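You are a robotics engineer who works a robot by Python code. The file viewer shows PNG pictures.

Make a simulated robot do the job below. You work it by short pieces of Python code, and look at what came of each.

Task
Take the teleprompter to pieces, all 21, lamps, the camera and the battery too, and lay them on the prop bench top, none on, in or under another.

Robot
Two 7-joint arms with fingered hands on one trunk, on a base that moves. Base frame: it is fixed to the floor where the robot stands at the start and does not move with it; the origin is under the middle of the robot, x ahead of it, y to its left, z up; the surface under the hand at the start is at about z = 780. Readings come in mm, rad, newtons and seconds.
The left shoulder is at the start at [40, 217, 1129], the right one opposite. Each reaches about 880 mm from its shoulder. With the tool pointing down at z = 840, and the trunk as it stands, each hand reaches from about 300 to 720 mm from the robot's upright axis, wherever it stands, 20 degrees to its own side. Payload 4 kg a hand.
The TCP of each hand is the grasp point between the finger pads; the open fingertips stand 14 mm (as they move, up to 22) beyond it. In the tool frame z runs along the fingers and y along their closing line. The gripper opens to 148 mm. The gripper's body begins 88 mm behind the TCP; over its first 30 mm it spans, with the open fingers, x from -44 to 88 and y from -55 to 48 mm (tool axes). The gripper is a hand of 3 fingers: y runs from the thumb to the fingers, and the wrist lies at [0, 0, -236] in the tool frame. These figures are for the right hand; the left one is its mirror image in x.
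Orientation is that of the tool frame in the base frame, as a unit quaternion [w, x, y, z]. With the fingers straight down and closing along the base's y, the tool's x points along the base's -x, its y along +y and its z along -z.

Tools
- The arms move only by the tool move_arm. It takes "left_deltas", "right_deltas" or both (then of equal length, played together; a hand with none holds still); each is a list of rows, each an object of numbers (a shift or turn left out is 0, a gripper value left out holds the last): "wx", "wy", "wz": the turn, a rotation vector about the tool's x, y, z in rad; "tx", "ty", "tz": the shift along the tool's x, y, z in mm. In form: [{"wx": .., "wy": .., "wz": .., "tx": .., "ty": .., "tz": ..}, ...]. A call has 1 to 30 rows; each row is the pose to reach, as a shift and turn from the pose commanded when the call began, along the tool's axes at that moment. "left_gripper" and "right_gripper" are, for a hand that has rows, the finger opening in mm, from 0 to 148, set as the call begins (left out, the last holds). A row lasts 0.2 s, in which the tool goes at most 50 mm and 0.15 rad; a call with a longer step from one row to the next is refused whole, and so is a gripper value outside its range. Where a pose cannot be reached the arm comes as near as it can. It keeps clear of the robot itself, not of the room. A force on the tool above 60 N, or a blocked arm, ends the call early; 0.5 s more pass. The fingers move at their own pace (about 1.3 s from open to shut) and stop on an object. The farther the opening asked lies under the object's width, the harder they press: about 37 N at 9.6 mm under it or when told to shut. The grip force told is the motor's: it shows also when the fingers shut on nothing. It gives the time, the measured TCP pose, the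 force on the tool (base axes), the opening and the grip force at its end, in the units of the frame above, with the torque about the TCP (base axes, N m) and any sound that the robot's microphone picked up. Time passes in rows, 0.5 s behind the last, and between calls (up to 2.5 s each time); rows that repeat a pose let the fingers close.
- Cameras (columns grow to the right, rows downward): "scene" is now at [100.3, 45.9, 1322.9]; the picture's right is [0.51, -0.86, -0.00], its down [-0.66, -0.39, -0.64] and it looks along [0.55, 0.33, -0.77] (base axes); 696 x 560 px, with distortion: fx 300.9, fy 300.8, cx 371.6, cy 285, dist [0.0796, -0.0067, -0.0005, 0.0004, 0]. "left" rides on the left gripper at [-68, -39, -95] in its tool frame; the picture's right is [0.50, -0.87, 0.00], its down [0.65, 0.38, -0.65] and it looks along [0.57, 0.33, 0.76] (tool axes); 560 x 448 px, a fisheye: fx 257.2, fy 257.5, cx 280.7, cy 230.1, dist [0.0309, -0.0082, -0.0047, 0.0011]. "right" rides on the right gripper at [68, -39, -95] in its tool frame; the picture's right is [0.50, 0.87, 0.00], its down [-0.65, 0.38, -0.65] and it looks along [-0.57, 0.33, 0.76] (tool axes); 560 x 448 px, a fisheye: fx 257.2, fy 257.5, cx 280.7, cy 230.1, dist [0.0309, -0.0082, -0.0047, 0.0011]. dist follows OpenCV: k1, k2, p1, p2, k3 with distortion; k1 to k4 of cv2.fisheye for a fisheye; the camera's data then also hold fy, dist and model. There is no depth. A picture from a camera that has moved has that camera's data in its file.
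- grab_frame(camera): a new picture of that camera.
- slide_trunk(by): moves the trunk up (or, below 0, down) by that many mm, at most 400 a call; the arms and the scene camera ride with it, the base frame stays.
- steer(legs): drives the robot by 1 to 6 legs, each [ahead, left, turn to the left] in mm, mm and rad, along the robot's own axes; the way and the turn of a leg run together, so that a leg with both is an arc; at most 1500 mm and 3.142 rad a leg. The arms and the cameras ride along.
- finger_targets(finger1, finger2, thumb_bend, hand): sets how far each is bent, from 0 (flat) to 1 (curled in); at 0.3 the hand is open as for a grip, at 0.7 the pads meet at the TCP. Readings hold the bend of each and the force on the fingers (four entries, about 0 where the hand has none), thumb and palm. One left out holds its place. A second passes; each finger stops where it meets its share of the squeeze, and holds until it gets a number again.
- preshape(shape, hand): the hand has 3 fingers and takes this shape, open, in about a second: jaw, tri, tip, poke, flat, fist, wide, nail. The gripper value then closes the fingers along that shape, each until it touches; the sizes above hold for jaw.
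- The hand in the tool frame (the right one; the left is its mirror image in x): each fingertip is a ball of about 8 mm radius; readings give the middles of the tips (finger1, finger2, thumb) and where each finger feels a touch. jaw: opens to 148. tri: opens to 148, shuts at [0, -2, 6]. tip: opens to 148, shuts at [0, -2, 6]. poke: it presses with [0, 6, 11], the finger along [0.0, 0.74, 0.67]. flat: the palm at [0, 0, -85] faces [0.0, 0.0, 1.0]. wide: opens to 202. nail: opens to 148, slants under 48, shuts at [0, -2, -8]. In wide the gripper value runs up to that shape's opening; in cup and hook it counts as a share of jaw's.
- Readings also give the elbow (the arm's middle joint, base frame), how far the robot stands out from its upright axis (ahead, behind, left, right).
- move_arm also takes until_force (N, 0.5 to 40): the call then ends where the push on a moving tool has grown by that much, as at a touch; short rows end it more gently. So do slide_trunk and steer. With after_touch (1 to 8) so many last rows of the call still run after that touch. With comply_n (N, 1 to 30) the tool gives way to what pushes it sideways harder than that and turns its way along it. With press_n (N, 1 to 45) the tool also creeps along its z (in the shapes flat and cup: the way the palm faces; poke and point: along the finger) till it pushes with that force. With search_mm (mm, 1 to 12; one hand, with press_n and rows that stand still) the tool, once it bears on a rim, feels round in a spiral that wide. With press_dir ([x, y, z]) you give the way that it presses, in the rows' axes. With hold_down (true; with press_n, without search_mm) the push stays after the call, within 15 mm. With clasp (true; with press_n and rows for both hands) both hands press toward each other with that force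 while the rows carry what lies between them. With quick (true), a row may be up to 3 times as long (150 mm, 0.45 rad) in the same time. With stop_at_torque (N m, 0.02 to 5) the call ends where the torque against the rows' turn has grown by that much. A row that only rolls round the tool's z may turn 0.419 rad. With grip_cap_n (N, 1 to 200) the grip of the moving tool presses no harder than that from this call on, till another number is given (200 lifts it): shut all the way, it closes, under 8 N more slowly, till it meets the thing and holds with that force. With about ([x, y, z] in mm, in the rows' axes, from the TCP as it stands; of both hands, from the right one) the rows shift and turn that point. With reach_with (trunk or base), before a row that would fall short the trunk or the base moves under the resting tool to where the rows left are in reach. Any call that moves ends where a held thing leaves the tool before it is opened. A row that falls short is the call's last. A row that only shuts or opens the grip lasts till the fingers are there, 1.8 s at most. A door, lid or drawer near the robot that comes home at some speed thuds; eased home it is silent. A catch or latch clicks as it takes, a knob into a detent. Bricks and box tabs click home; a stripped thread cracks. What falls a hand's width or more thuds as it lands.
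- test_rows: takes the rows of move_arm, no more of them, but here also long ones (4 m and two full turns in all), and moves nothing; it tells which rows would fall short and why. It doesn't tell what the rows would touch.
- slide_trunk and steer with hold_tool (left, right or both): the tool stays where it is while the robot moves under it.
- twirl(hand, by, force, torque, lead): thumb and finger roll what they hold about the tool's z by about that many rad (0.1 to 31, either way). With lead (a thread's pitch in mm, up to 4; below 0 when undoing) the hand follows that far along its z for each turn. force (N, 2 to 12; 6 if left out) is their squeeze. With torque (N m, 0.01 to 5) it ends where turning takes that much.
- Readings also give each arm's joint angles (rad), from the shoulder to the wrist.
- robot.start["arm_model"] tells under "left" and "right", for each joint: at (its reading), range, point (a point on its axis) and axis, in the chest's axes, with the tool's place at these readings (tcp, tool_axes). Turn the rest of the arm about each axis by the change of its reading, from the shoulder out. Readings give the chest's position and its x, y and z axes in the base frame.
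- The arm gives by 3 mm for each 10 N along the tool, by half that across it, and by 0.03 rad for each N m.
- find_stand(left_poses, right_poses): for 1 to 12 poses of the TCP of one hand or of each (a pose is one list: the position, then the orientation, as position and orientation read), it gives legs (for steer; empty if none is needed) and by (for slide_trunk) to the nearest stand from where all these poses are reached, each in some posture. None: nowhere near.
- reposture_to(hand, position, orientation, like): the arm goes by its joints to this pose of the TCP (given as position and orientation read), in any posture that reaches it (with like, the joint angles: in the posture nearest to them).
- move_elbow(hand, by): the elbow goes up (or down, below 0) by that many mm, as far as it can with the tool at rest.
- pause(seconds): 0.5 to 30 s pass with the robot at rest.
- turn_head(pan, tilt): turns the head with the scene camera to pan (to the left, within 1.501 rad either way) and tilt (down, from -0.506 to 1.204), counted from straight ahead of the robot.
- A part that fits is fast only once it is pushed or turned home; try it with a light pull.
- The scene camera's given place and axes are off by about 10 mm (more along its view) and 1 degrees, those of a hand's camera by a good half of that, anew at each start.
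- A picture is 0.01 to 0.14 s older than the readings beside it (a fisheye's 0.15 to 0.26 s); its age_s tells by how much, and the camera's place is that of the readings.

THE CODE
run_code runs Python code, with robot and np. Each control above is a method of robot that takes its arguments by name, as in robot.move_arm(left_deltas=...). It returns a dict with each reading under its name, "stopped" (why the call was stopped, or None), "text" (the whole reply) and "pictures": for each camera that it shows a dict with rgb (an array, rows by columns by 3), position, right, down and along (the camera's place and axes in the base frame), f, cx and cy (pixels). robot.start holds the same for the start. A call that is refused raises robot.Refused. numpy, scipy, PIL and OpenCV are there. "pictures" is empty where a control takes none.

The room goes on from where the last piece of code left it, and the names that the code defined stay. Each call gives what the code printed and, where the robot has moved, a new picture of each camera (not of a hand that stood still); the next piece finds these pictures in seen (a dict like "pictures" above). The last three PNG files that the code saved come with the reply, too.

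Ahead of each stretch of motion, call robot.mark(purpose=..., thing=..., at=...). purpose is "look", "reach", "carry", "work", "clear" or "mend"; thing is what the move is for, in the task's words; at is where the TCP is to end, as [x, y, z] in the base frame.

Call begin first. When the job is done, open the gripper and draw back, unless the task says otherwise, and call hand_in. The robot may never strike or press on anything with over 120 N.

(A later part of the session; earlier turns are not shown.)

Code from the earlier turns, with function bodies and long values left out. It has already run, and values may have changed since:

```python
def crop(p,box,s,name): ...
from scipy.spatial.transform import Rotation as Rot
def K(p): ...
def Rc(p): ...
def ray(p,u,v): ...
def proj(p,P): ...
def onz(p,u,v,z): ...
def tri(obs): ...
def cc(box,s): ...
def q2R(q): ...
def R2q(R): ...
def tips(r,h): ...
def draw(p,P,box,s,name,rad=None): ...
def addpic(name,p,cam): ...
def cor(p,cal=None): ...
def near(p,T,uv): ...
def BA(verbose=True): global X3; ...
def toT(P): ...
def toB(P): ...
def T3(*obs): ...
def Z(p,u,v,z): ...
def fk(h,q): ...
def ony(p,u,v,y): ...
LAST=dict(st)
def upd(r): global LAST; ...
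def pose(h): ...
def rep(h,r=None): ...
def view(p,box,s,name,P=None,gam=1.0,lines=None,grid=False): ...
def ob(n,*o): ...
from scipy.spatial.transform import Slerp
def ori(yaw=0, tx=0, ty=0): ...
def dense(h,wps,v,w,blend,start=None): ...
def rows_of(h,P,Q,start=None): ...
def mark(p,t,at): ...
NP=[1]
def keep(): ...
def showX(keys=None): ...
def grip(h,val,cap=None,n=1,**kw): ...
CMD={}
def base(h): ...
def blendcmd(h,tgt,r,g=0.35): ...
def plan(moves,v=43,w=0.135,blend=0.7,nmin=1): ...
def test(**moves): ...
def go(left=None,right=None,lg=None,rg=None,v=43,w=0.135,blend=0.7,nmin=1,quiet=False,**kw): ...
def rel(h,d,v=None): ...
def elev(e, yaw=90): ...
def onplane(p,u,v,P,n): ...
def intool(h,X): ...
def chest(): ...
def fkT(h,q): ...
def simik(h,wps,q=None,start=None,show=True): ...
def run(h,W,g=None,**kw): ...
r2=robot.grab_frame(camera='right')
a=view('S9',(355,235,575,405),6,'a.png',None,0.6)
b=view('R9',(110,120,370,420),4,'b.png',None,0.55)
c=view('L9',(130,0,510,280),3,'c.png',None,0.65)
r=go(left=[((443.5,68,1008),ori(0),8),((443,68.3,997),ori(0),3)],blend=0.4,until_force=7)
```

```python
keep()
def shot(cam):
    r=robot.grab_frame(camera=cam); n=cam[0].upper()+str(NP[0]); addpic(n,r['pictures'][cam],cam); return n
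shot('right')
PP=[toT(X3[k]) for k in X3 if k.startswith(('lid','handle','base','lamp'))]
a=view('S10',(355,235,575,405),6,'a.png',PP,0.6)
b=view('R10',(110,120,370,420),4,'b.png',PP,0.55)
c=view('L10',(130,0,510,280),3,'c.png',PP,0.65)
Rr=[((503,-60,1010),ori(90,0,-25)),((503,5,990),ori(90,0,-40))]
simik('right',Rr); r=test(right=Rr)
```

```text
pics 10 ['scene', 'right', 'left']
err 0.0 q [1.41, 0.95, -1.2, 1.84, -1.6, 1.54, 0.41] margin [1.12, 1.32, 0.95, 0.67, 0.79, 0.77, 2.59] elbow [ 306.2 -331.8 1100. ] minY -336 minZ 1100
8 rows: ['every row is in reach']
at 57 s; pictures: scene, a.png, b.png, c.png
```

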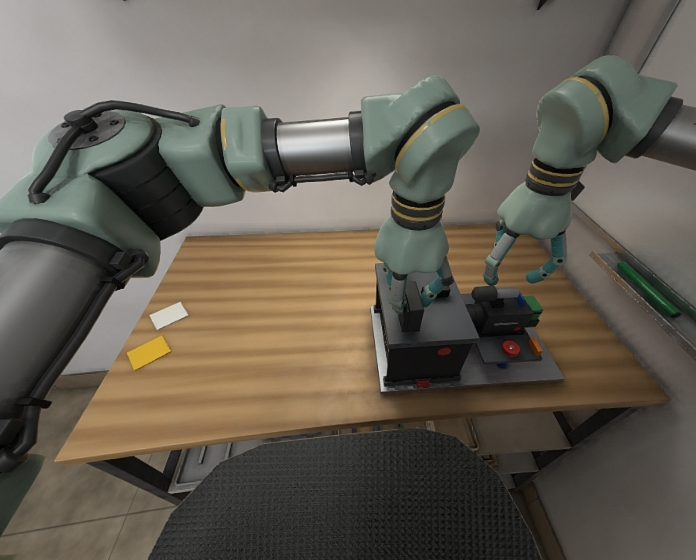

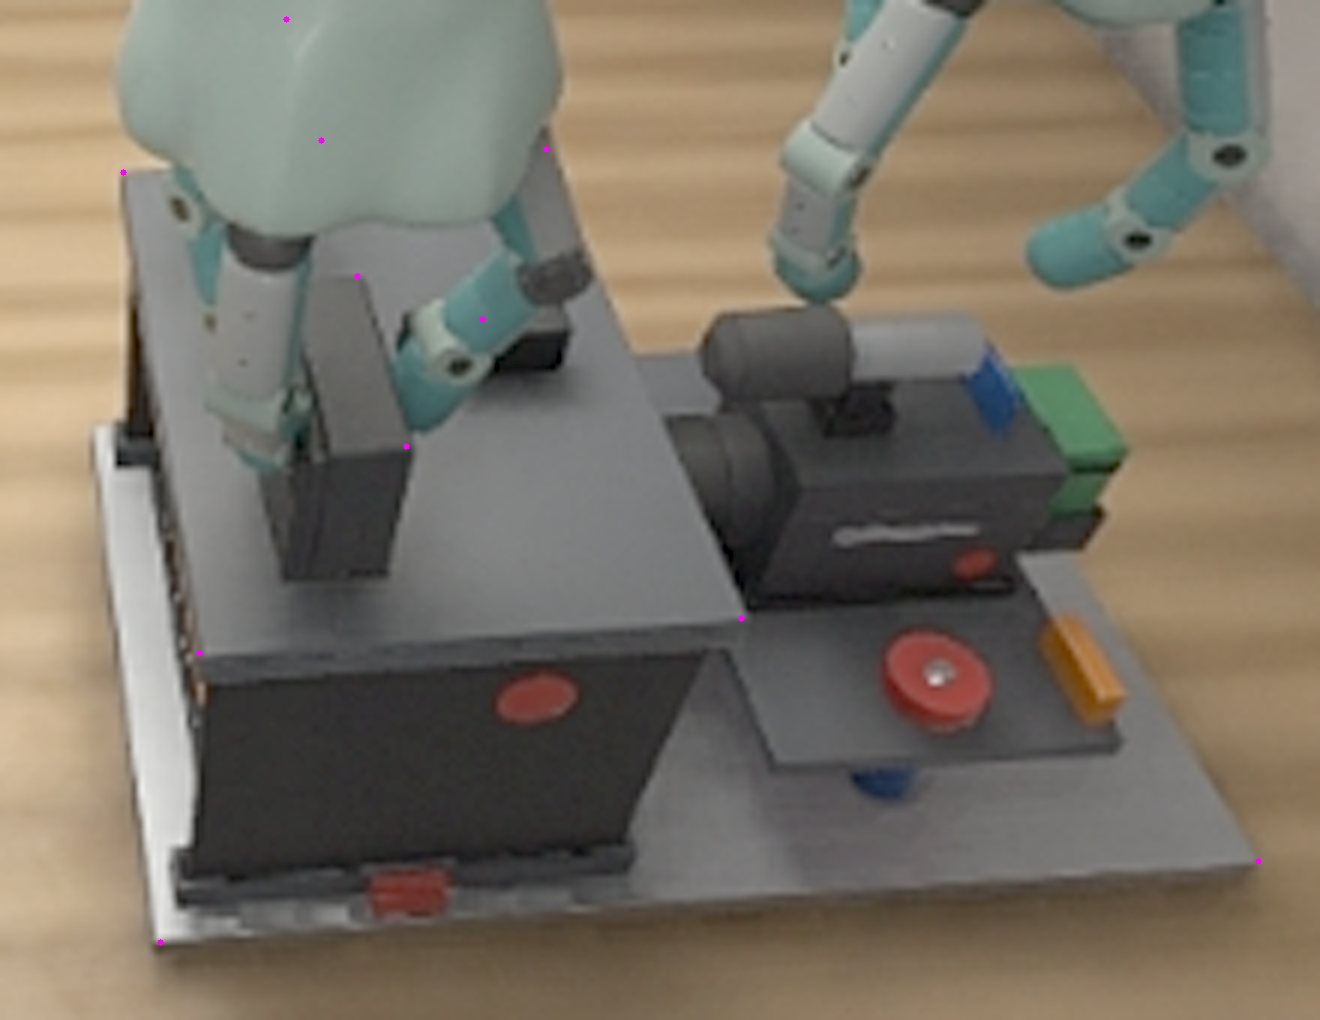

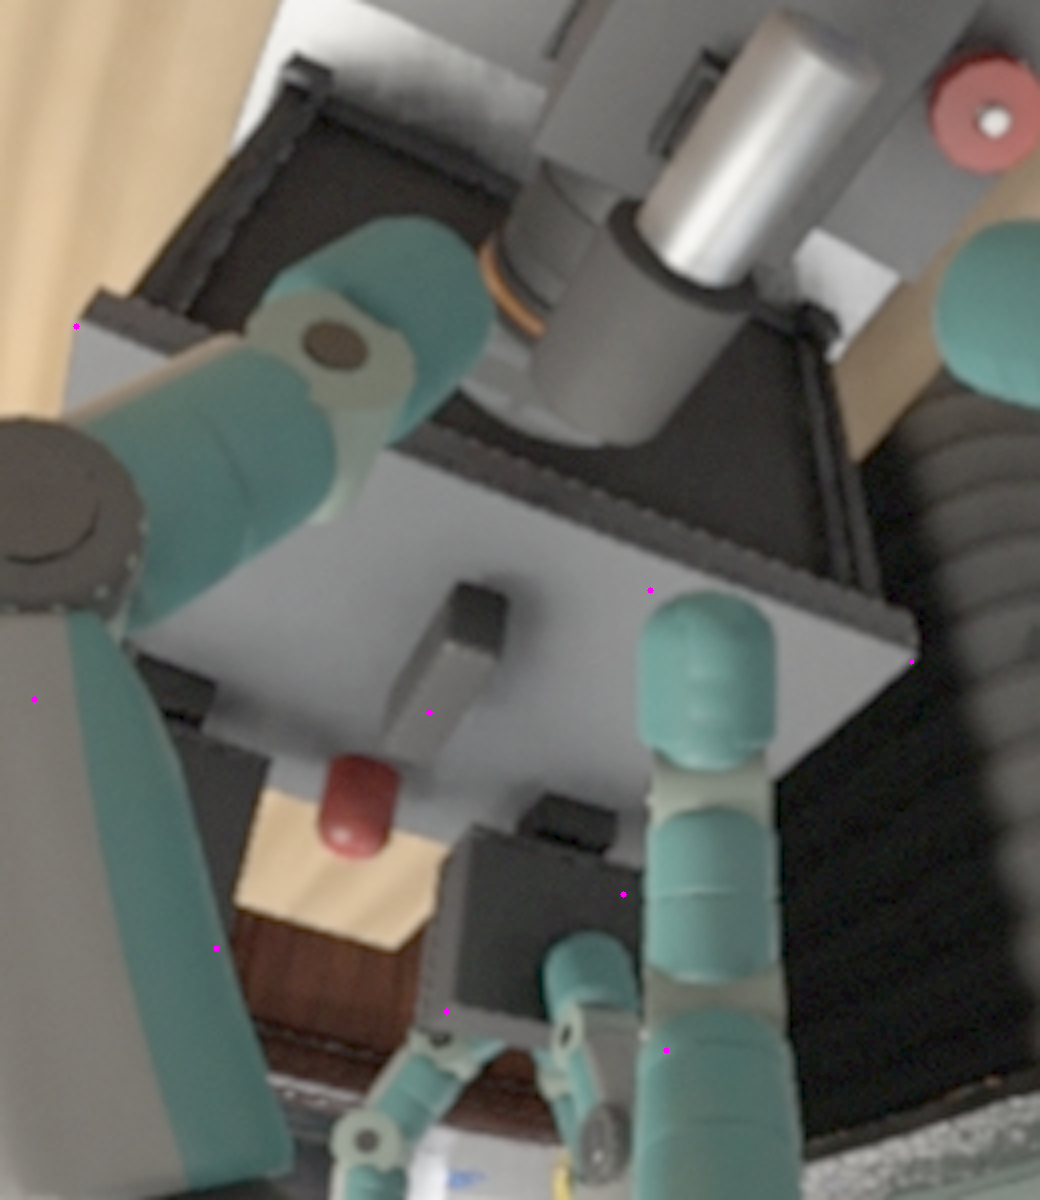

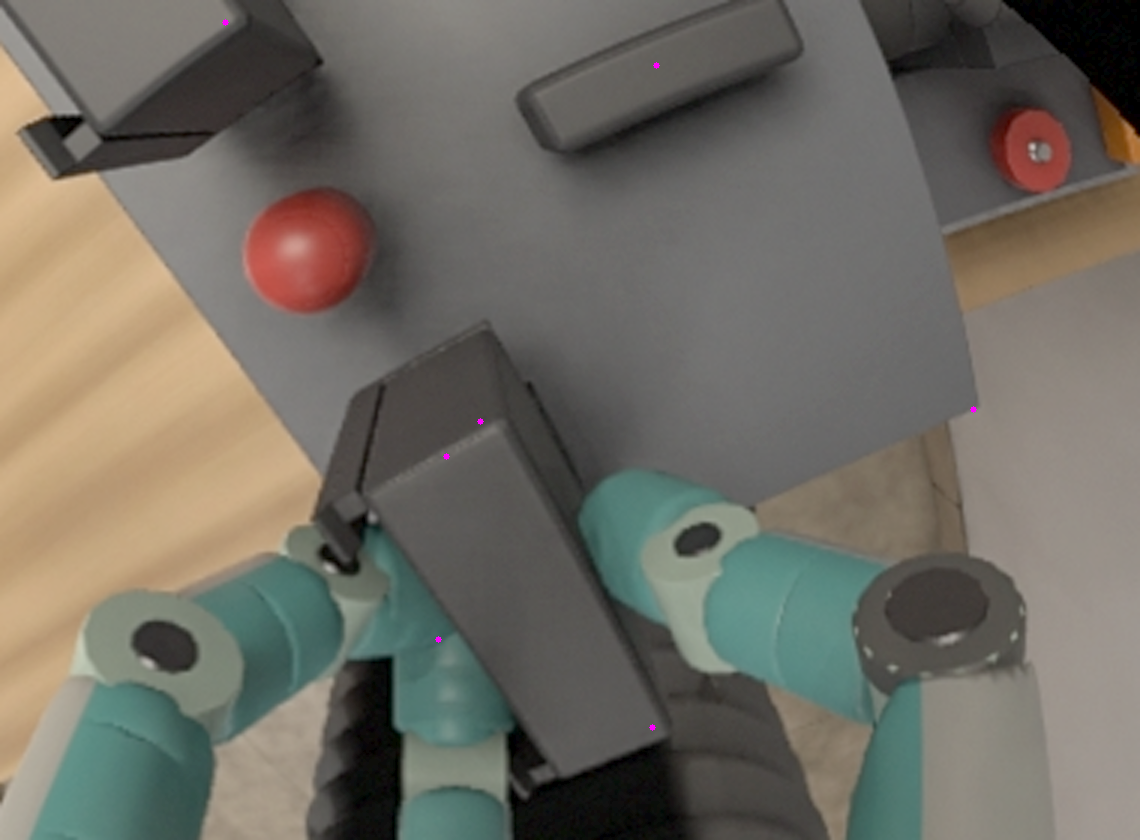

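```python
mark('reach','lid handle',(507,5,985))
r=upd(robot.move_elbow(hand='right',by=110)); rep('right'); print(r['stands out'])
CMD.pop('right',None)
Rr=[((506,-55,1008),ori(90,0,-28)),((507,5,990),ori(90,0,-40),25)]
simik('right',Rr)
r=run('right',Rr,g=2); print(r['stands out'],r['right_fingertips'])
```

```text
right p [ 504.8 -124.4  996.2] z [-0.001, 0.004, -1.0] y [-1.0, 0.0, 0.001] F [-0.1 -0.1  0. ] open 59.5 grip 0.0 stop None
   elbow [ 284.1 -290.9 1304.9] q [2.339, 0.78, -2.37, 1.827, -1.539, 1.508, 0.316] ff [0.0, 0.0, 0.1, 0.1, 0.0, 0.0] t 59.0
   >> left_touch: [[-24.2, 5.2, -9.4], [21.8, 5.1, -8.4], [-0.3, -24.0, 4.9]]
[546.0, 276.0, 276.0, 541.0]
err 0.0 q [1.99, 0.93, -2.04, 1.83, -1.08, 1.09, 0.28] margin [0.65, 1.17, 0.2, 0.69, 1.33, 1.36, 2.69] elbow [ 298.2 -326.9 1214. ] minY -328 minZ 1214
9 rows: ['every row is in reach']
right p [504.1   3.  987.9] z [-0.0, 0.644, -0.765] y [-1.0, 0.001, 0.001] F [-0.6 -0.8  0.4] open 0.1 grip 7.8 stop None
   elbow [ 292.4 -332.5 1201.8] q [1.932, 0.962, -1.941, 1.848, -1.154, 1.138, 0.319] ff [0.0, 0.1, 0.0, 0.0, 0.1, 0.0] t 61.5
   >> left_touch: [[-23.6, 5.5, -9.2], [21.9, 4.5, -8.2], [0.8, -24.3, 5.2]]
[533.0, 276.0, 276.0, 577.0] [[7.6, 4.9, 7.8], [-8.3, 4.7, 7.0], [0.4, -6.4, 6.7]]
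at 61 s; pictures: scene, right
```

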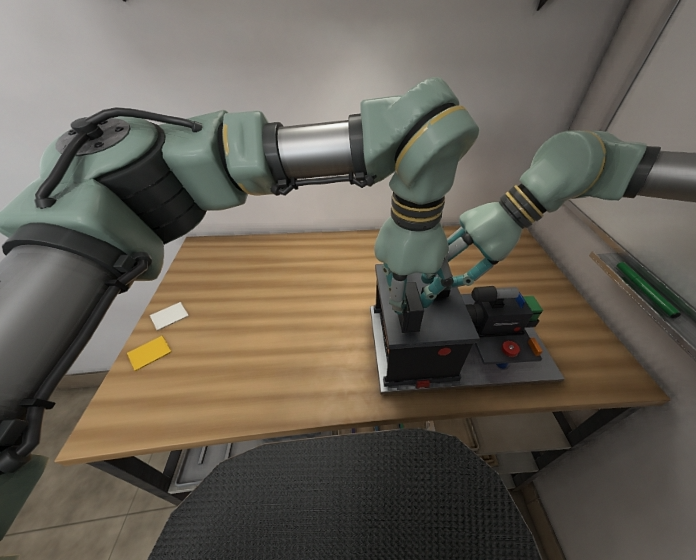

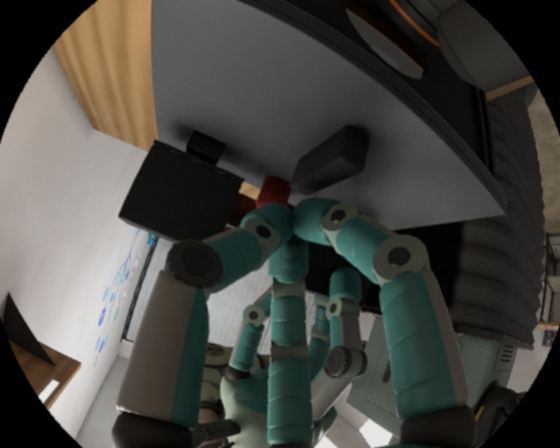

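```python
keep()
CMD['right']=pose('right')
mark('work','lid handle',(507,6,974))
r=go(right=[((507,6,980),ori(90,0,-40),6),((507,6,966),ori(90,0,-40),3)],blend=0.3,until_force=3)
print(r['right_fingertips'])
```

```text
pics 11 ['scene', 'right', 'left']
right p [510.3   5.5 975.5] z [-0.003, 0.642, -0.766] y [-1.0, -0.003, 0.002] F [0.9 0.5 1.2] open 0.1 grip 37.3 stop stopped in row 7 (right hand): the force on the tool changed by as much as was asked; the commanded pose now lies on the row's line, as far along as the tool got
   elbow [ 296.8 -330.5 1192.7] q [1.899, 0.951, -1.941, 1.838, -1.161, 1.11, 0.316] ff [0.0, 0.1, 0.0, 0.0, 0.0, 0.0] t 63.3
   >> left_touch: [[-24.3, 3.9, -8.6], [21.9, 5.1, -8.9], [0.6, -24.5, 5.7]]
   >> heard: snap
[[4.9, 4.5, 4.1], [-5.3, 4.2, 5.0], [0.1, -2.9, 5.3]]
at 63 s; pictures: scene, right
```

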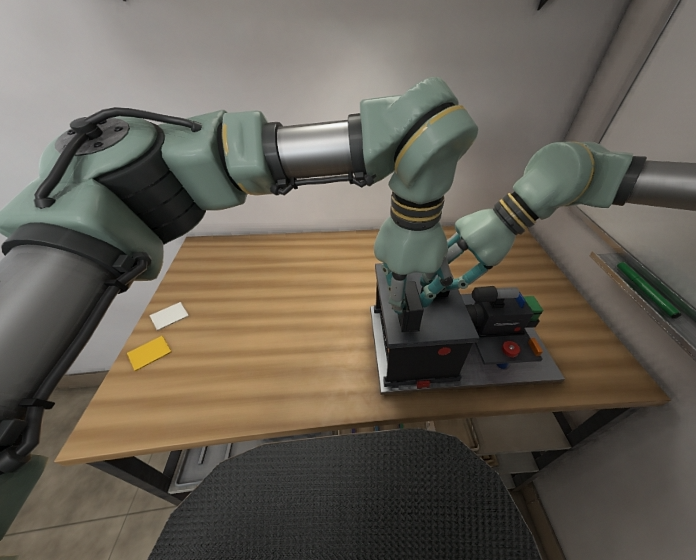

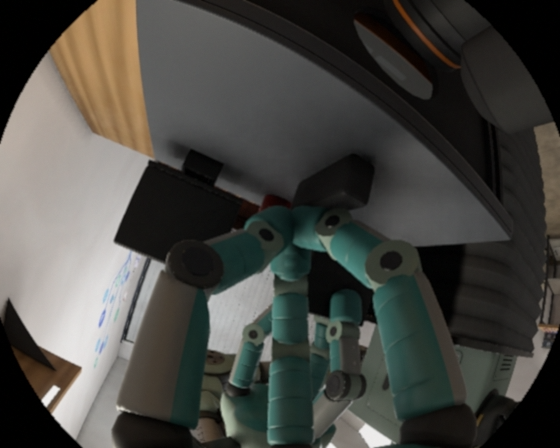

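```python
def go(left=None,right=None,lg=None,rg=None,v=43,w=0.135,blend=0.7,nmin=1,quiet=False,**kw):
    moves={h:m for h,m in (('left',left),('right',right)) if m is not None}
    pl,n=plan(moves,v,w,blend,nmin)
    nc=int(np.ceil(n/30)); edges=np.round(np.linspace(0,n,nc+1)).astype(int)
    for s,e in zip(edges[:-1],edges[1:]):
        b0={h:base(h) for h in pl}
        args={h+'_deltas':rows_of(h,P[s:e],Q[s:e],b0[h]) for h,(P,Q) in pl.items()}
        if lg is not None and s==0: args['left_gripper']=float(lg)
        if rg is not None and s==0: args['right_gripper']=float(rg)
        r=upd(robot.move_arm(**args,**kw))
        for h,(P,Q) in pl.items():
            if r['stopped'] and 'changed by as much' in str(r['stopped']):
                PP_=np.vstack([b0[h][0],P[s:e]]); QQ=np.vstack([Rot.from_matrix(b0[h][1]).as_quat(),Q[s:e]])
                t=np.linspace(0,len(PP_)-1,600); D=np.stack([np.interp(t,np.arange(len(PP_)),PP_[:,i]) for i in range(3)],1)
                k=np.argmin(np.linalg.norm(D-pose(h)[0],axis=1)); CMD[h]=(D[k],Slerp(np.arange(len(PP_)),Rot.from_quat(QQ))(t[k]).as_matrix())
            else: blendcmd(h,(P[e-1],Rot.from_quat(Q[e-1]).as_matrix()),r,0.25)
        if r['stopped']: break
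    if not quiet or r['stopped']:
        for h in moves: rep(h)
    return r
def rep(h,r=None):
    r=r or LAST; p,R=pose(h)
    print(h,'p',p,'z',np.round(R[:,2],2).tolist(),'F',toT(r.get(h+'_mean force',r[h+'_force'])),'T',np.round(toT(r[h+'_torque']),2).tolist(),'open',r[h+'_opening'],'grip',r[h+'_gripper_force'],'stop',(r['stopped'] or '')[:110])
    print('   elbow',toT(r[h+'_elbow']),'q',np.round(r[h+'_joint angles'],2).tolist(),'ff',r[h+'_finger forces'],'t',r['time_s'],'out',r['stands out'])
    for l in r['text'].split('\n'):
        if l.startswith(h+'_touch') or any(w in l.lower() for w in ('sound','heard','click','thud','short','left the','slip','press','push')): print('   >>',l)
def press(h,N,n=4,**kw):
    d=pose(h)[1].T@np.array([0,0,-1.])
    r=upd(robot.move_arm(**{h+'_deltas':[{}]*n},press_n=N,press_dir=d.tolist(),**kw)); rep(h); CMD[h]=pose(h); return r
mark('work','lid handle',pose('right')[0])
r=press('right',16,hold_down=True)
rep('left')
```

```text
right p [509.9   5.1 974.3] z [0.0, 0.64, -0.77] F [-0.1 -0.9 10.8] T [-0.07, 0.03, 0.03] open 0.1 grip 36.8 stop 
   elbow [ 298.  -326.8 1193.7] q [1.89, 0.95, -1.94, 1.84, -1.17, 1.11, 0.31] ff [0.5, 0.0, 0.0, 0.0, 0.0, 0.0] t 64.3 out [537.0, 276.0, 276.0, 575.0]
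   >> right_still pressing with: 16
   >> right_touch: [[23.6, 13.1, -2.1], -, -]
left p [445.5  68.8 997.8] z [0.0, -0.0, -1.0] F [4.2 3.3 0. ] T [-0.08, -0.04, 0.06] open 20.4 grip 14.5 stop 
   elbow [ 434.8  349.2 1198.7] q [1.76, -0.02, -1.44, 1.6, -2.09, 2.07, -0.61] ff [0.8, 1.9, 0.1, 0.0, 13.2, 0.1] t 64.3 out [537.0, 276.0, 276.0, 575.0]
   >> left_touch: [[-25.7, 5.1, -9.4], [21.4, 5.2, -8.8], [0.2, -24.0, 5.3]]
   >> right_still pressing with: 16
at 64 s; pictures: scene
```

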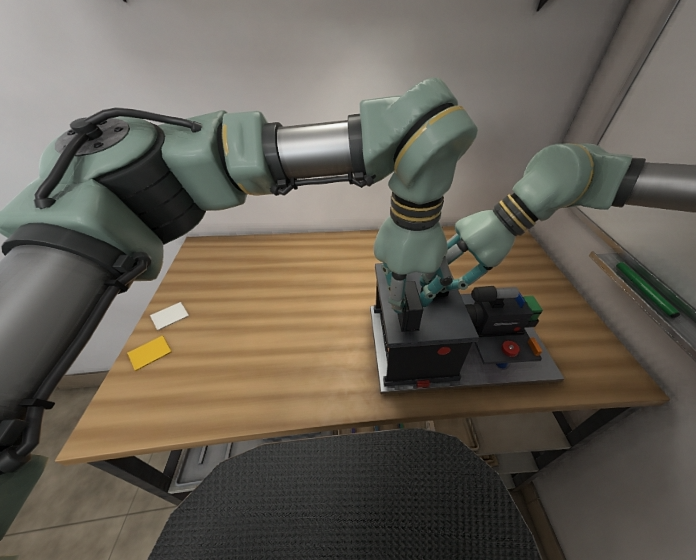

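```python
print(base('left')[0])
mark('work','near lamp',(446.5,70,1025))
r=go(left=[((446.5,70,998),ori(0),4),((446.5,70,1008),ori(0),3),((446.5,70,1026),ori(0),5)],blend=0.3,until_force=14)
rep('right')
```

```text
[443.3  68.3 997.5]
left p [ 445.9   69.5 1027.2] z [-0.0, 0.0, -1.0] F [-0.3 -0.4 -0.8] T [0.02, 0.03, -0.01] open 20.4 grip 14.8 stop 
   elbow [ 427.   347.5 1221.3] q [1.82, -0.02, -1.43, 1.56, -2.04, 2.1, -0.66] ff [0.4, 0.9, 0.1, 0.0, 14.1, 0.1] t 67.0 out [537.0, 276.0, 276.0, 575.0]
   >> left_touch: [[-23.6, 3.4, -7.9], [21.5, 4.2, -8.5], [0.5, -25.1, 5.8]]
   >> right_still pressing with: 16
   >> heard: pop
right p [509.9   4.9 974. ] z [0.0, 0.64, -0.77] F [ 0.2 -0.7 16.4] T [-0.05, 0.08, 0.0] open 0.1 grip 37.1 stop 
   elbow [ 297.4 -327.3 1194.9] q [1.89, 0.95, -1.94, 1.83, -1.17, 1.11, 0.31] ff [1.1, 0.1, 0.0, 0.0, 0.1, 0.0] t 67.0 out [537.0, 276.0, 276.0, 575.0]
   >> right_still pressing with: 16
   >> right_touch: [[24.1, 13.0, -1.3], -, -]
   >> heard: pop
at 67 s; pictures: scene, left
```

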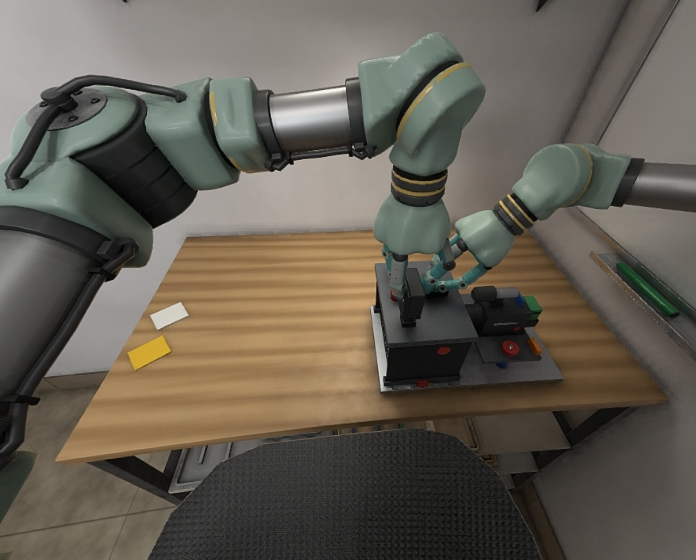

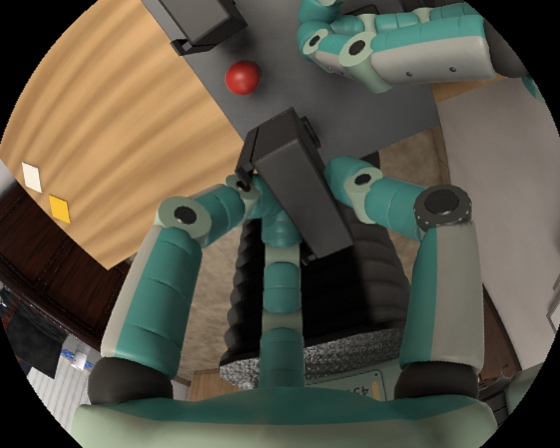

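```python
keep()
L=[((440,110,1050),ori(2,4)),((425,300,1010),ori(8,30)),((420,485,870),elev(35,10)),((420,490,828),elev(35,10),25),((420,490,813),elev(35,10),8)]
simik('left',L)
mark('carry','near lamp',L[-1][0])
r=run('left',L)
```

```text
pics 12 ['scene', 'right', 'left']
err 0.0 q [0.48, 1.38, -0.91, 1.73, -1.05, 1.11, -1.92] margin [1.16, 0.38, 1.13, 0.28, 0.82, 0.77, 1.09] elbow [ 135.4  737.8 1056.2] minY 346 minZ 1056
17 rows: ['every row is in reach']
left p [417.5 487.1 811.8] z [0.14, -0.81, -0.57] F [ 0.8 -0.3 -0.4] T [0.04, -0.03, -0.02] open 20.4 grip 14.3 stop 
   elbow [ 133.8  741.7 1055.2] q [0.45, 1.39, -0.87, 1.77, -1.05, 1.09, -1.89] ff [0.3, 1.0, 0.1, 0.0, 13.6, 0.1] t 71.7 out [537.0, 276.0, 638.0, 572.0]
   >> left_touch: [[-23.9, 3.9, -8.9], [22.7, 5.0, -8.1], [0.8, -25.2, 5.8]]
   >> right_still pressing with: 16
at 72 s; pictures: scene, left
```

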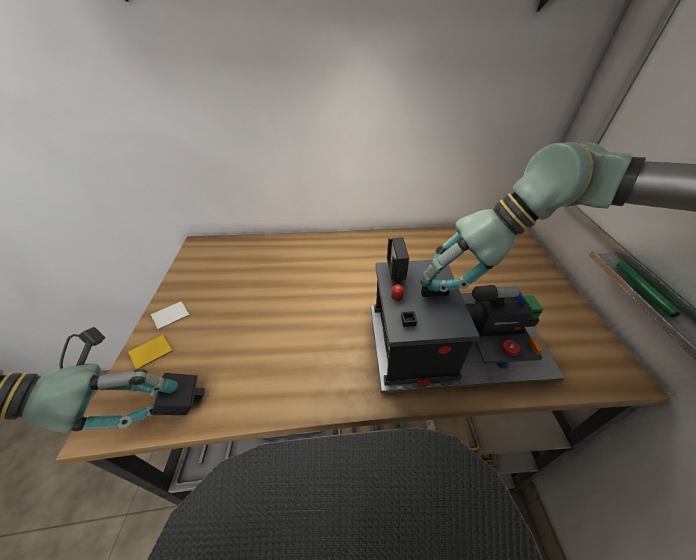

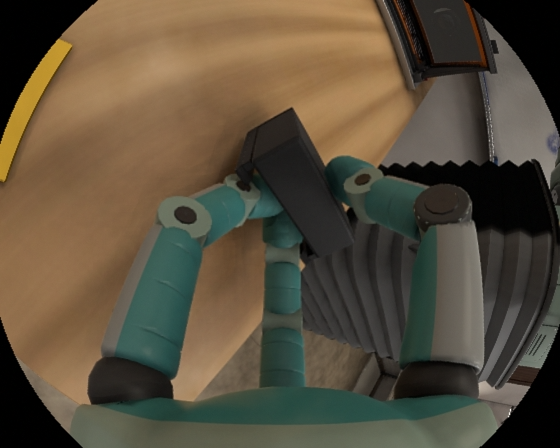

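```python
keep()
p,R=base('left')
mark('clear','near lamp',p-R[:,2]*30)
r=go(left=[(p+[0,0,4],R,1)],lg=80,blend=0.3,nmin=4)
p,R=base('left')
mark('reach','far lamp',(562,69,1040))
L=[(p-R[:,2]*35+[0,0,8],R,20),(p+[0,25,110],ori(10,45)),((555,190,1068),ori(5,8)),((561.5,69,1066),ori(0)),((561.5,69,1035),ori(0),20)]
r=run('left',L)
```

```text
pics 13 ['scene', 'right', 'left']
left p [419.2 488.4 815.7] z [0.14, -0.81, -0.57] F [-0.8  0.2 -1. ] T [-0.02, -0.03, -0.02] open 80.3 grip 0.1 stop 
   elbow [ 135.4  742.8 1056.4] q [0.46, 1.39, -0.87, 1.77, -1.05, 1.1, -1.89] ff [0.0, 0.1, 0.1, 0.1, 0.0, 0.0] t 74.3 out [537.0, 276.0, 638.0, 572.0]
   >> right_still pressing with: 16
20 rows: ['every row is in reach']
left p [ 561.9   68.7 1036.5] z [0.0, -0.0, -1.0] F [ 0.5 -0.1 -0.5] T [0.04, -0.01, -0.02] open 80.2 grip 0.3 stop 
   elbow [ 420.2  309.2 1217.9] q [1.82, -0.13, -1.48, 1.0, -2.16, 2.17, -1.17] ff [0.0, 0.0, 0.0, 0.0, 0.1, 0.0] t 79.5 out [623.0, 276.0, 277.0, 575.0]
   >> right_still pressing with: 16
at 80 s; pictures: scene, left
```

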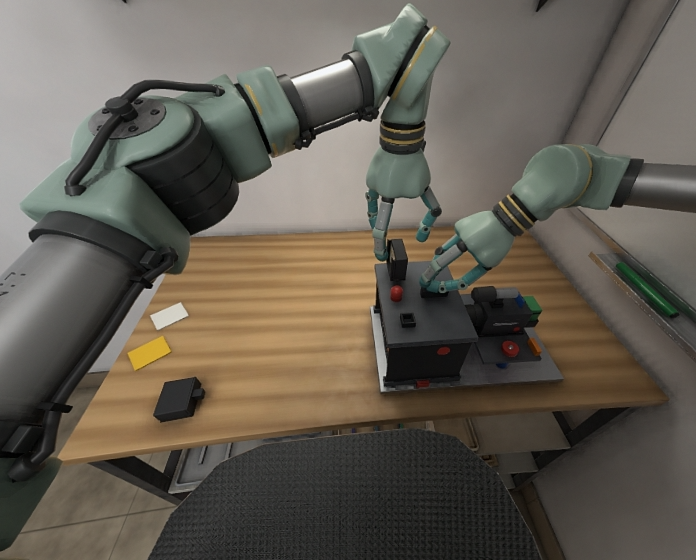

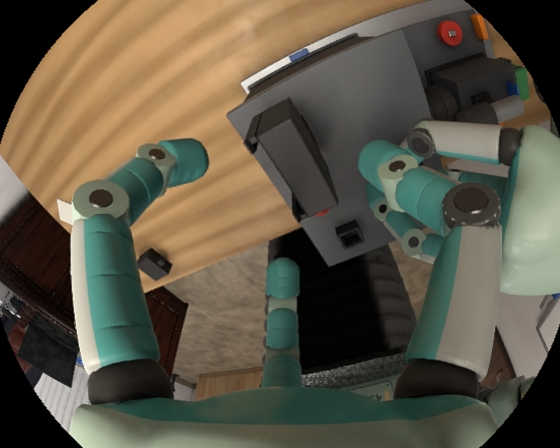

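```python
keep()
mark('reach','far lamp',(561.7,69,998))
r=go(left=[((561.7,69,1025),ori(0),8),((561.7,69,998),ori(0))],lg=56,v=13,blend=0.5,quiet=True)
r=grip('left',0,cap=15,n=10)
```

```text
pics 14 ['scene', 'right', 'left']
left p [560.9  67.3 997.7] z [0.0, -0.0, -1.0] F [-0.1 -0.2  0.1] T [-0.05, 0.01, -0.02] open 20.1 grip 14.4 stop 
   elbow [ 432.3  311.9 1189.2] q [1.74, -0.11, -1.46, 1.07, -2.21, 2.14, -1.11] ff [0.8, 1.9, 0.1, 0.0, 14.1, 0.1] t 83.8 out [622.0, 276.0, 276.0, 575.0]
   >> left_touch: [[-24.0, 4.5, -8.4], [21.9, 5.5, -8.4], [-0.1, -24.1, 6.4]]
   >> right_still pressing with: 16
   tips [[-4.7, 3.5, 4.5], [5.8, 4.4, 5.1], [0.5, -29.4, 6.2]]
at 84 s; pictures: scene, left
```

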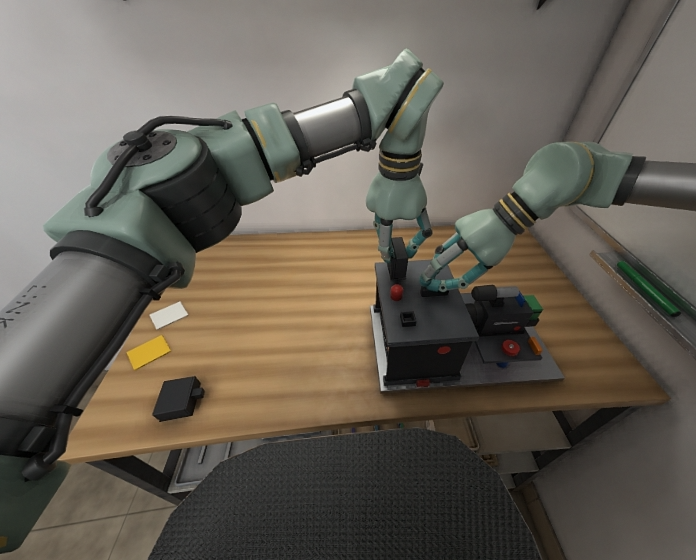

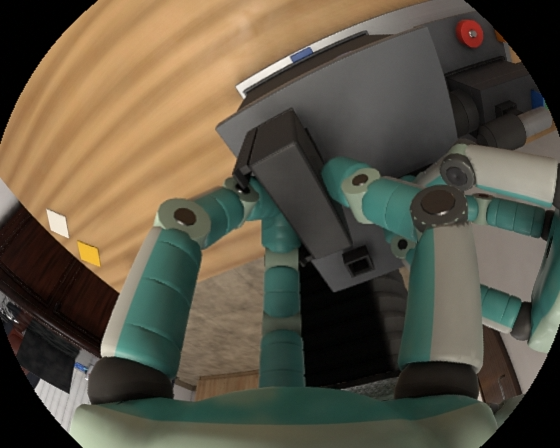

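```python
keep()
print([Z('S15',*uv,z) for uv,z in [((153,410),808),((163,381),808),((195,377),808),((188,405),808),((204,393),798)]])
mark('work','far lamp',(561.7,69,1026))
r=go(left=[rel('left',(0,0,10),3),rel('left',(0,0,28),5)],blend=0.3,until_force=14)
if not r['stopped'] and abs(r['left_force'][2])<2 and r['left_gripper_force']>10:
    L=[((555,115,1052),ori(2,4)),((470,380,1010),ori(8,30)),((420,582,870),elev(35,10)),((420,588,828),elev(35,10),25),((420,588,812),elev(35,10),8)]
    mark('carry','far lamp',L[-1][0])
    r=run('left',L)
```

```text
pics 15 ['scene', 'right', 'left']
[array([398.7, 493. , 808. ]), array([451.3, 497.3, 808. ]), array([452.7, 444.3, 808. ]), array([400.2, 439.5, 808. ]), array([424.3, 424.3, 798. ])]
left p [ 560.8   68.8 1026.3] z [0.0, -0.0, -1.0] F [-0.2  0.7 -0.9] T [0.0, 0.01, 0.0] open 21.0 grip 14.3 stop 
   elbow [ 426.4  311.5 1208.1] q [1.8, -0.12, -1.47, 1.02, -2.18, 2.17, -1.16] ff [0.9, 1.6, 0.0, 0.0, 15.5, 0.0] t 86.0 out [623.0, 276.0, 276.0, 575.0]
   >> left_touch: [[-24.5, 5.5, -9.8], [22.3, 5.2, -9.3], [0.3, -24.3, 6.5]]
   >> right_still pressing with: 16
   >> heard: pop
20 rows: ['every row is in reach']
left p [420.6 588.3 812.5] z [0.14, -0.81, -0.57] F [ 0.1 -0.7 -0.6] T [0.02, 0.03, -0.01] open 21.7 grip 14.6 stop 
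   elbow [ 132.9  740.5 1059. ] q [0.42, 1.39, -0.79, 1.41, -1.08, 1.46, -2.24] ff [1.0, 1.6, 0.1, 0.0, 15.8, 0.0] t 91.4 out [537.0, 276.0, 672.0, 572.0]
   >> left_touch: [[-23.4, 5.6, -8.7], [22.0, 4.5, -9.2], [-0.7, -23.7, 5.0]]
   >> right_still pressing with: 16
at 91 s; pictures: scene, left
```

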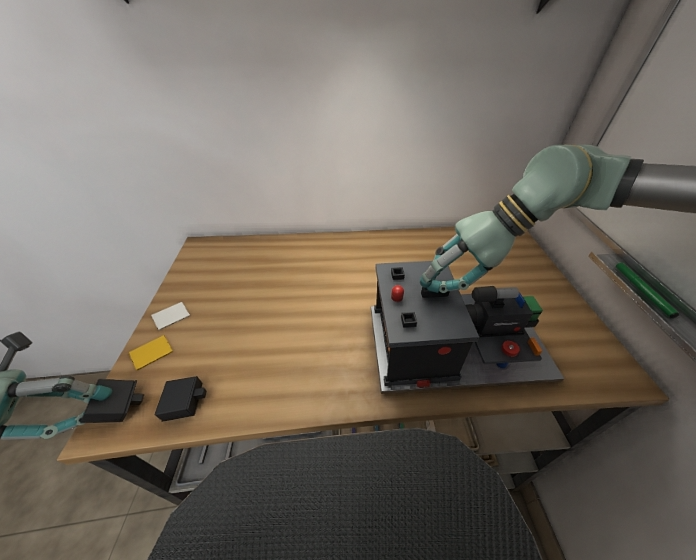

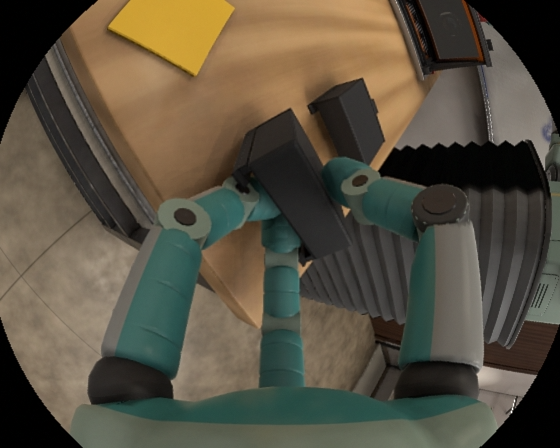

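```python
keep()
p,R=base('left')
mark('clear','far lamp',p-R[:,2]*30)
r=go(left=[(p+[0,0,4],R,1)],lg=80,blend=0.3,nmin=4,quiet=True)
p,R=base('left')
def rotX(d,R): return Rot.from_euler('x',d,degrees=True).as_matrix()@R
def rotY(d,R): return Rot.from_euler('y',d,degrees=True).as_matrix()@R
RTal=rotX(-8,ori(60)); print(RTal[:,2])
r=go(left=[(p-R[:,2]*35+[0,0,12],R,20),(p+[0,20,90],ori(12,48))],quiet=True)
mark('reach','red tally light',(504,73,1000))
L=[((495,200,1030),rotX(-15,ori(52))),((503.7,78,1025),RTal),((503.7,73.5,1000),RTal,18)]
simik('left',L)
r=run('left',L,g=40)
```

```text
pics 16 ['scene', 'right', 'left']
[ 0.  -0.1 -1. ]
err 0.0 q [1.57, 0.02, -1.23, 1.45, -2.38, 2.22, 0.12] margin [1.36, 0.42, 1.34, 0.42, 0.48, 0.62, 0.99] elbow [ 437.4  361.5 1141.1] minY 362 minZ 1058
17 rows: ['every row is in reach']
left p [ 503.7   73.5 1002.3] z [-0.0, -0.14, -0.99] F [0.  0.4 0.6] T [-0.04, 0.0, -0.01] open 40.7 grip 0.1 stop 
   elbow [ 440.9  365.6 1145.9] q [1.59, 0.03, -1.24, 1.47, -2.35, 2.21, 0.15] ff [0.0, 0.1, 0.0, 0.1, 0.0, 0.0] t 100.5 out [567.0, 276.0, 279.0, 575.0]
   >> right_still pressing with: 16
at 101 s; pictures: scene, left
```

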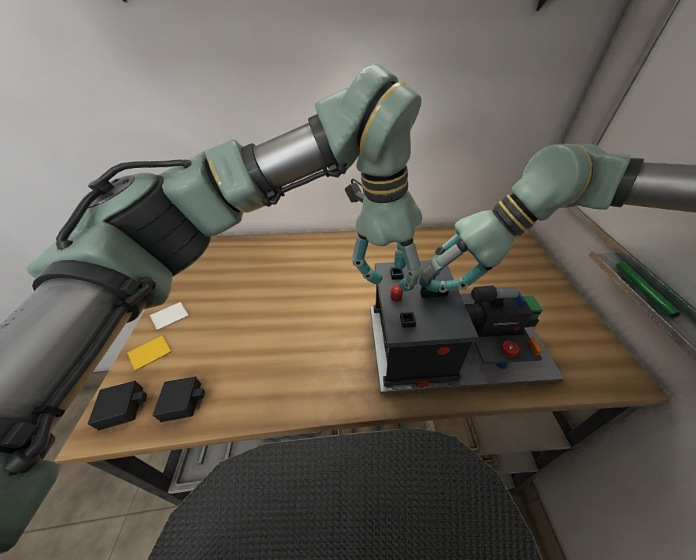

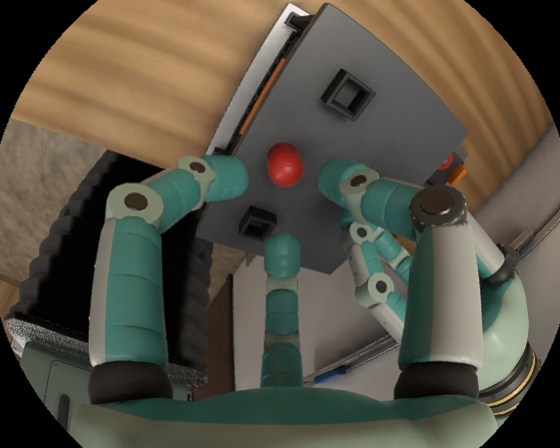

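```python
keep(); shot('right')
c=view('L17',(225,60,385,250),6,'c.png',[(503.7,67,937),(503.7,67,956),(503.7,67,965)],0.65)
a=view('S17',(365,245,465,335),10,'a.png',[(503.7,67,937),(503.7,67,956),(503.7,67,965)],0.65)
c=view('L17',(225,60,385,250),6,'c.png',[(503.7,67,937),(503.7,67,956),(503.7,67,965)],0.65)
b=view('L13',(370,0,510,100),8,'b.png',None,0.6)
```

```text
pics 17 ['scene', 'right', 'left']
at 101 s; pictures: a.png, c.png, b.png
```

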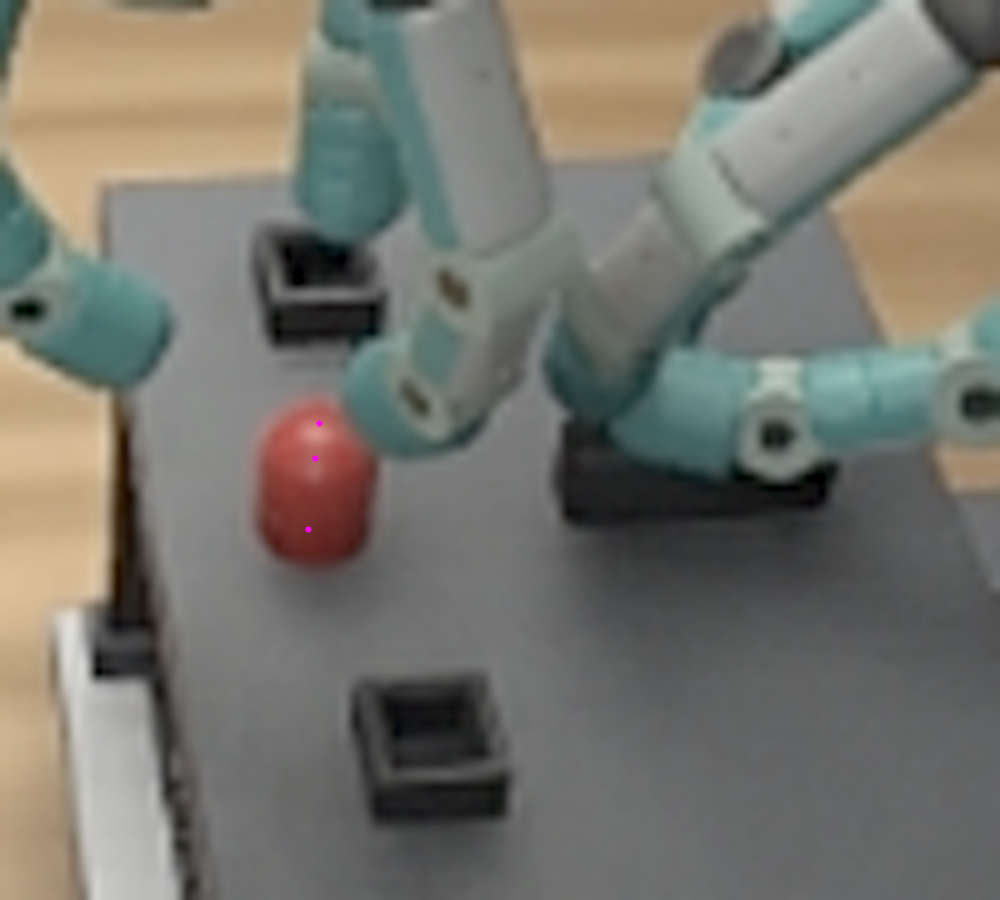

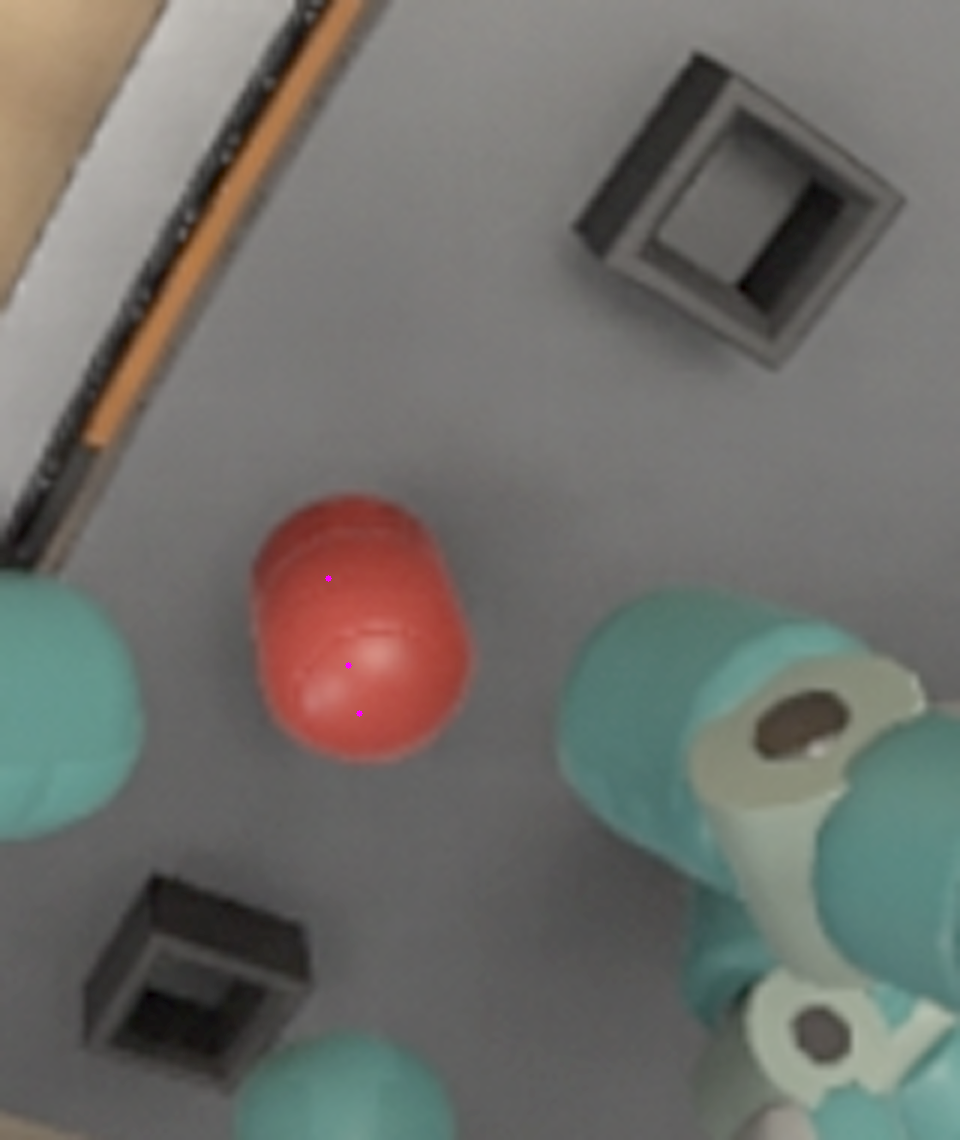

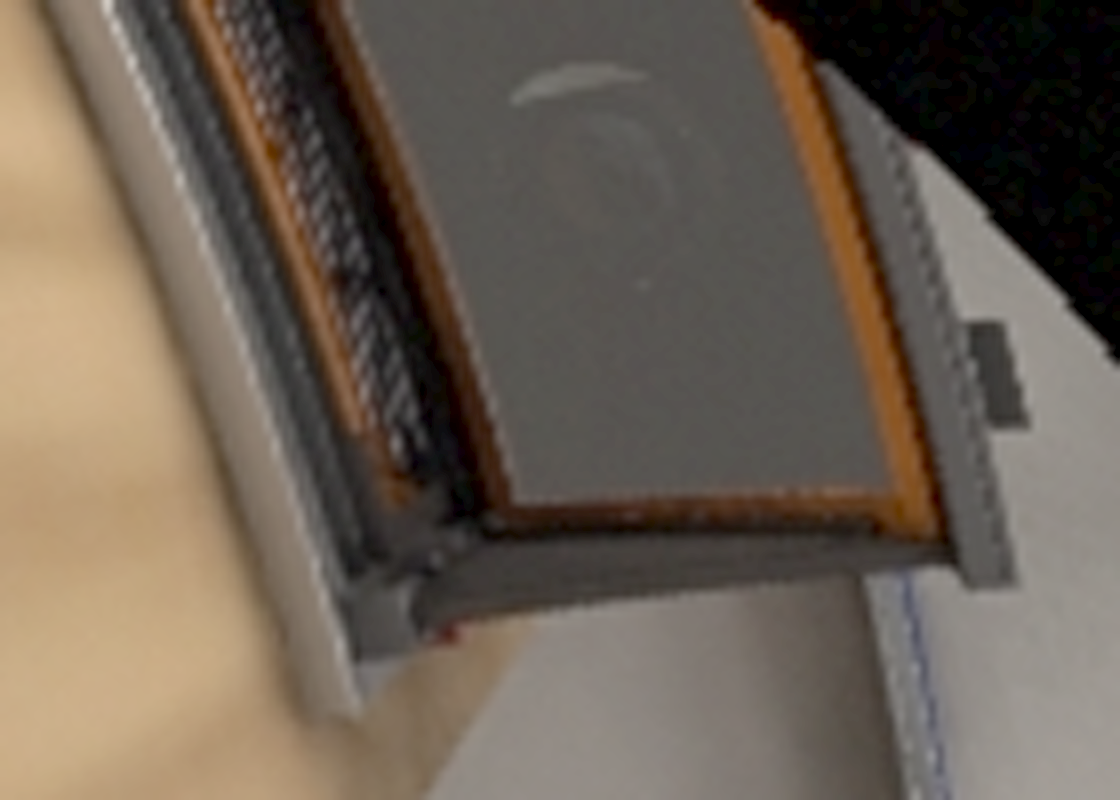

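```python
print(Z('L17',*c(366,660),955.5),Z('L17',*c(345,580),938))
mark('reach','red tally light',(504,66.3,958))
r=go(left=[((504,66.3,958),RTal,6)],blend=0.4,until_force=4)
if not r['stopped']: r=grip('left',0,cap=15,n=5)
```

```text
[504.9  65.4 955.5] [504.7  65.6 938. ]
left p [504.2  67.1 959.1] z [-0.0, -0.14, -0.99] F [-0.1  0.  -0.1] T [-0.04, -0.02, -0.04] open 40.7 grip 0.1 stop 
   elbow [ 440.8  360.1 1117.3] q [1.51, 0.02, -1.27, 1.49, -2.38, 2.14, 0.2] ff [0.0, 0.1, 0.0, 0.1, 0.1, 0.0] t 102.8 out [567.0, 276.0, 277.0, 575.0]
   >> right_still pressing with: 16
left p [504.1  66.9 958.8] z [-0.0, -0.14, -0.99] F [-0.   0.   0.1] T [0.01, -0.0, 0.0] open 18.5 grip 10.8 stop 
   elbow [ 439.5  363.7 1114.4] q [1.51, 0.02, -1.27, 1.49, -2.38, 2.14, 0.2] ff [8.2, 9.5, 0.0, 0.0, 9.5, 0.0] t 104.9 out [567.0, 276.0, 277.0, 575.0]
   >> left_touch: [[-9.3, 5.1, 6.0], [10.2, 5.1, 5.2], [0.3, -12.4, 5.2]]
   >> right_still pressing with: 16
   tips [[-13.3, 8.5, 5.0], [13.5, 7.3, 6.7], [0.0, -17.0, 6.1]]
at 105 s; pictures: scene, left
```

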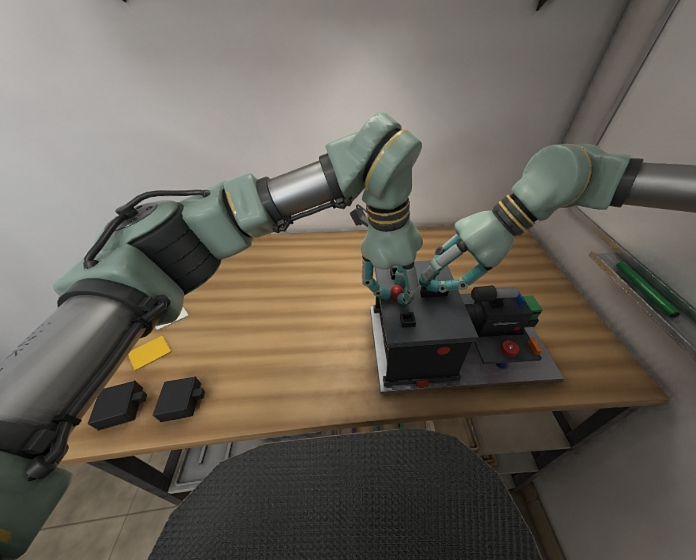

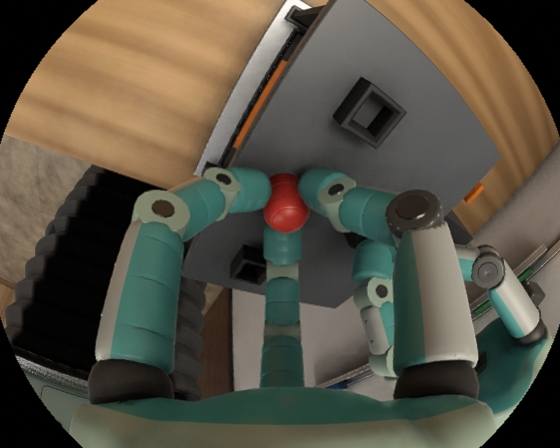

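```python
keep()
mark('work','red tally light',(504,66.5,985))
r=go(left=[rel('left',(0,0,10),2.5),rel('left',(0,0,26),5)],blend=0.3,until_force=11)
rep('right')
```

```text
pics 18 ['scene', 'right', 'left']
left p [503.7  65.4 981.7] z [-0.0, -0.14, -0.99] F [ 0.1 -0.9  0. ] T [-0.02, 0.02, 0.0] open 18.6 grip 10.6 stop 
   elbow [ 441.7  359.1 1137.3] q [1.56, 0.01, -1.26, 1.47, -2.35, 2.17, 0.18] ff [9.0, 10.2, 0.0, 0.0, 9.9, 0.0] t 107.2 out [567.0, 276.0, 277.0, 575.0]
   >> left_touch: [[-9.9, 4.0, 6.1], [9.1, 6.4, 5.2], [-1.3, -12.3, 4.9]]
   >> right_still pressing with: 16
   >> heard: pop
right p [510.5   3.8 970.7] z [0.0, 0.64, -0.77] F [ 1.8 -2.5 16.5] T [-0.18, 0.15, 0.02] open 0.1 grip 36.8 stop 
   elbow [ 298.7 -327.7 1196. ] q [1.89, 0.95, -1.94, 1.83, -1.17, 1.11, 0.32] ff [10.6, 0.0, 0.0, 0.0, 0.1, 0.0] t 107.2 out [567.0, 276.0, 277.0, 575.0]
   >> right_still pressing with: 16
   >> right_touch: [[20.3, 14.1, -2.2], -, -]
   >> heard: pop
at 107 s; pictures: scene, left
```

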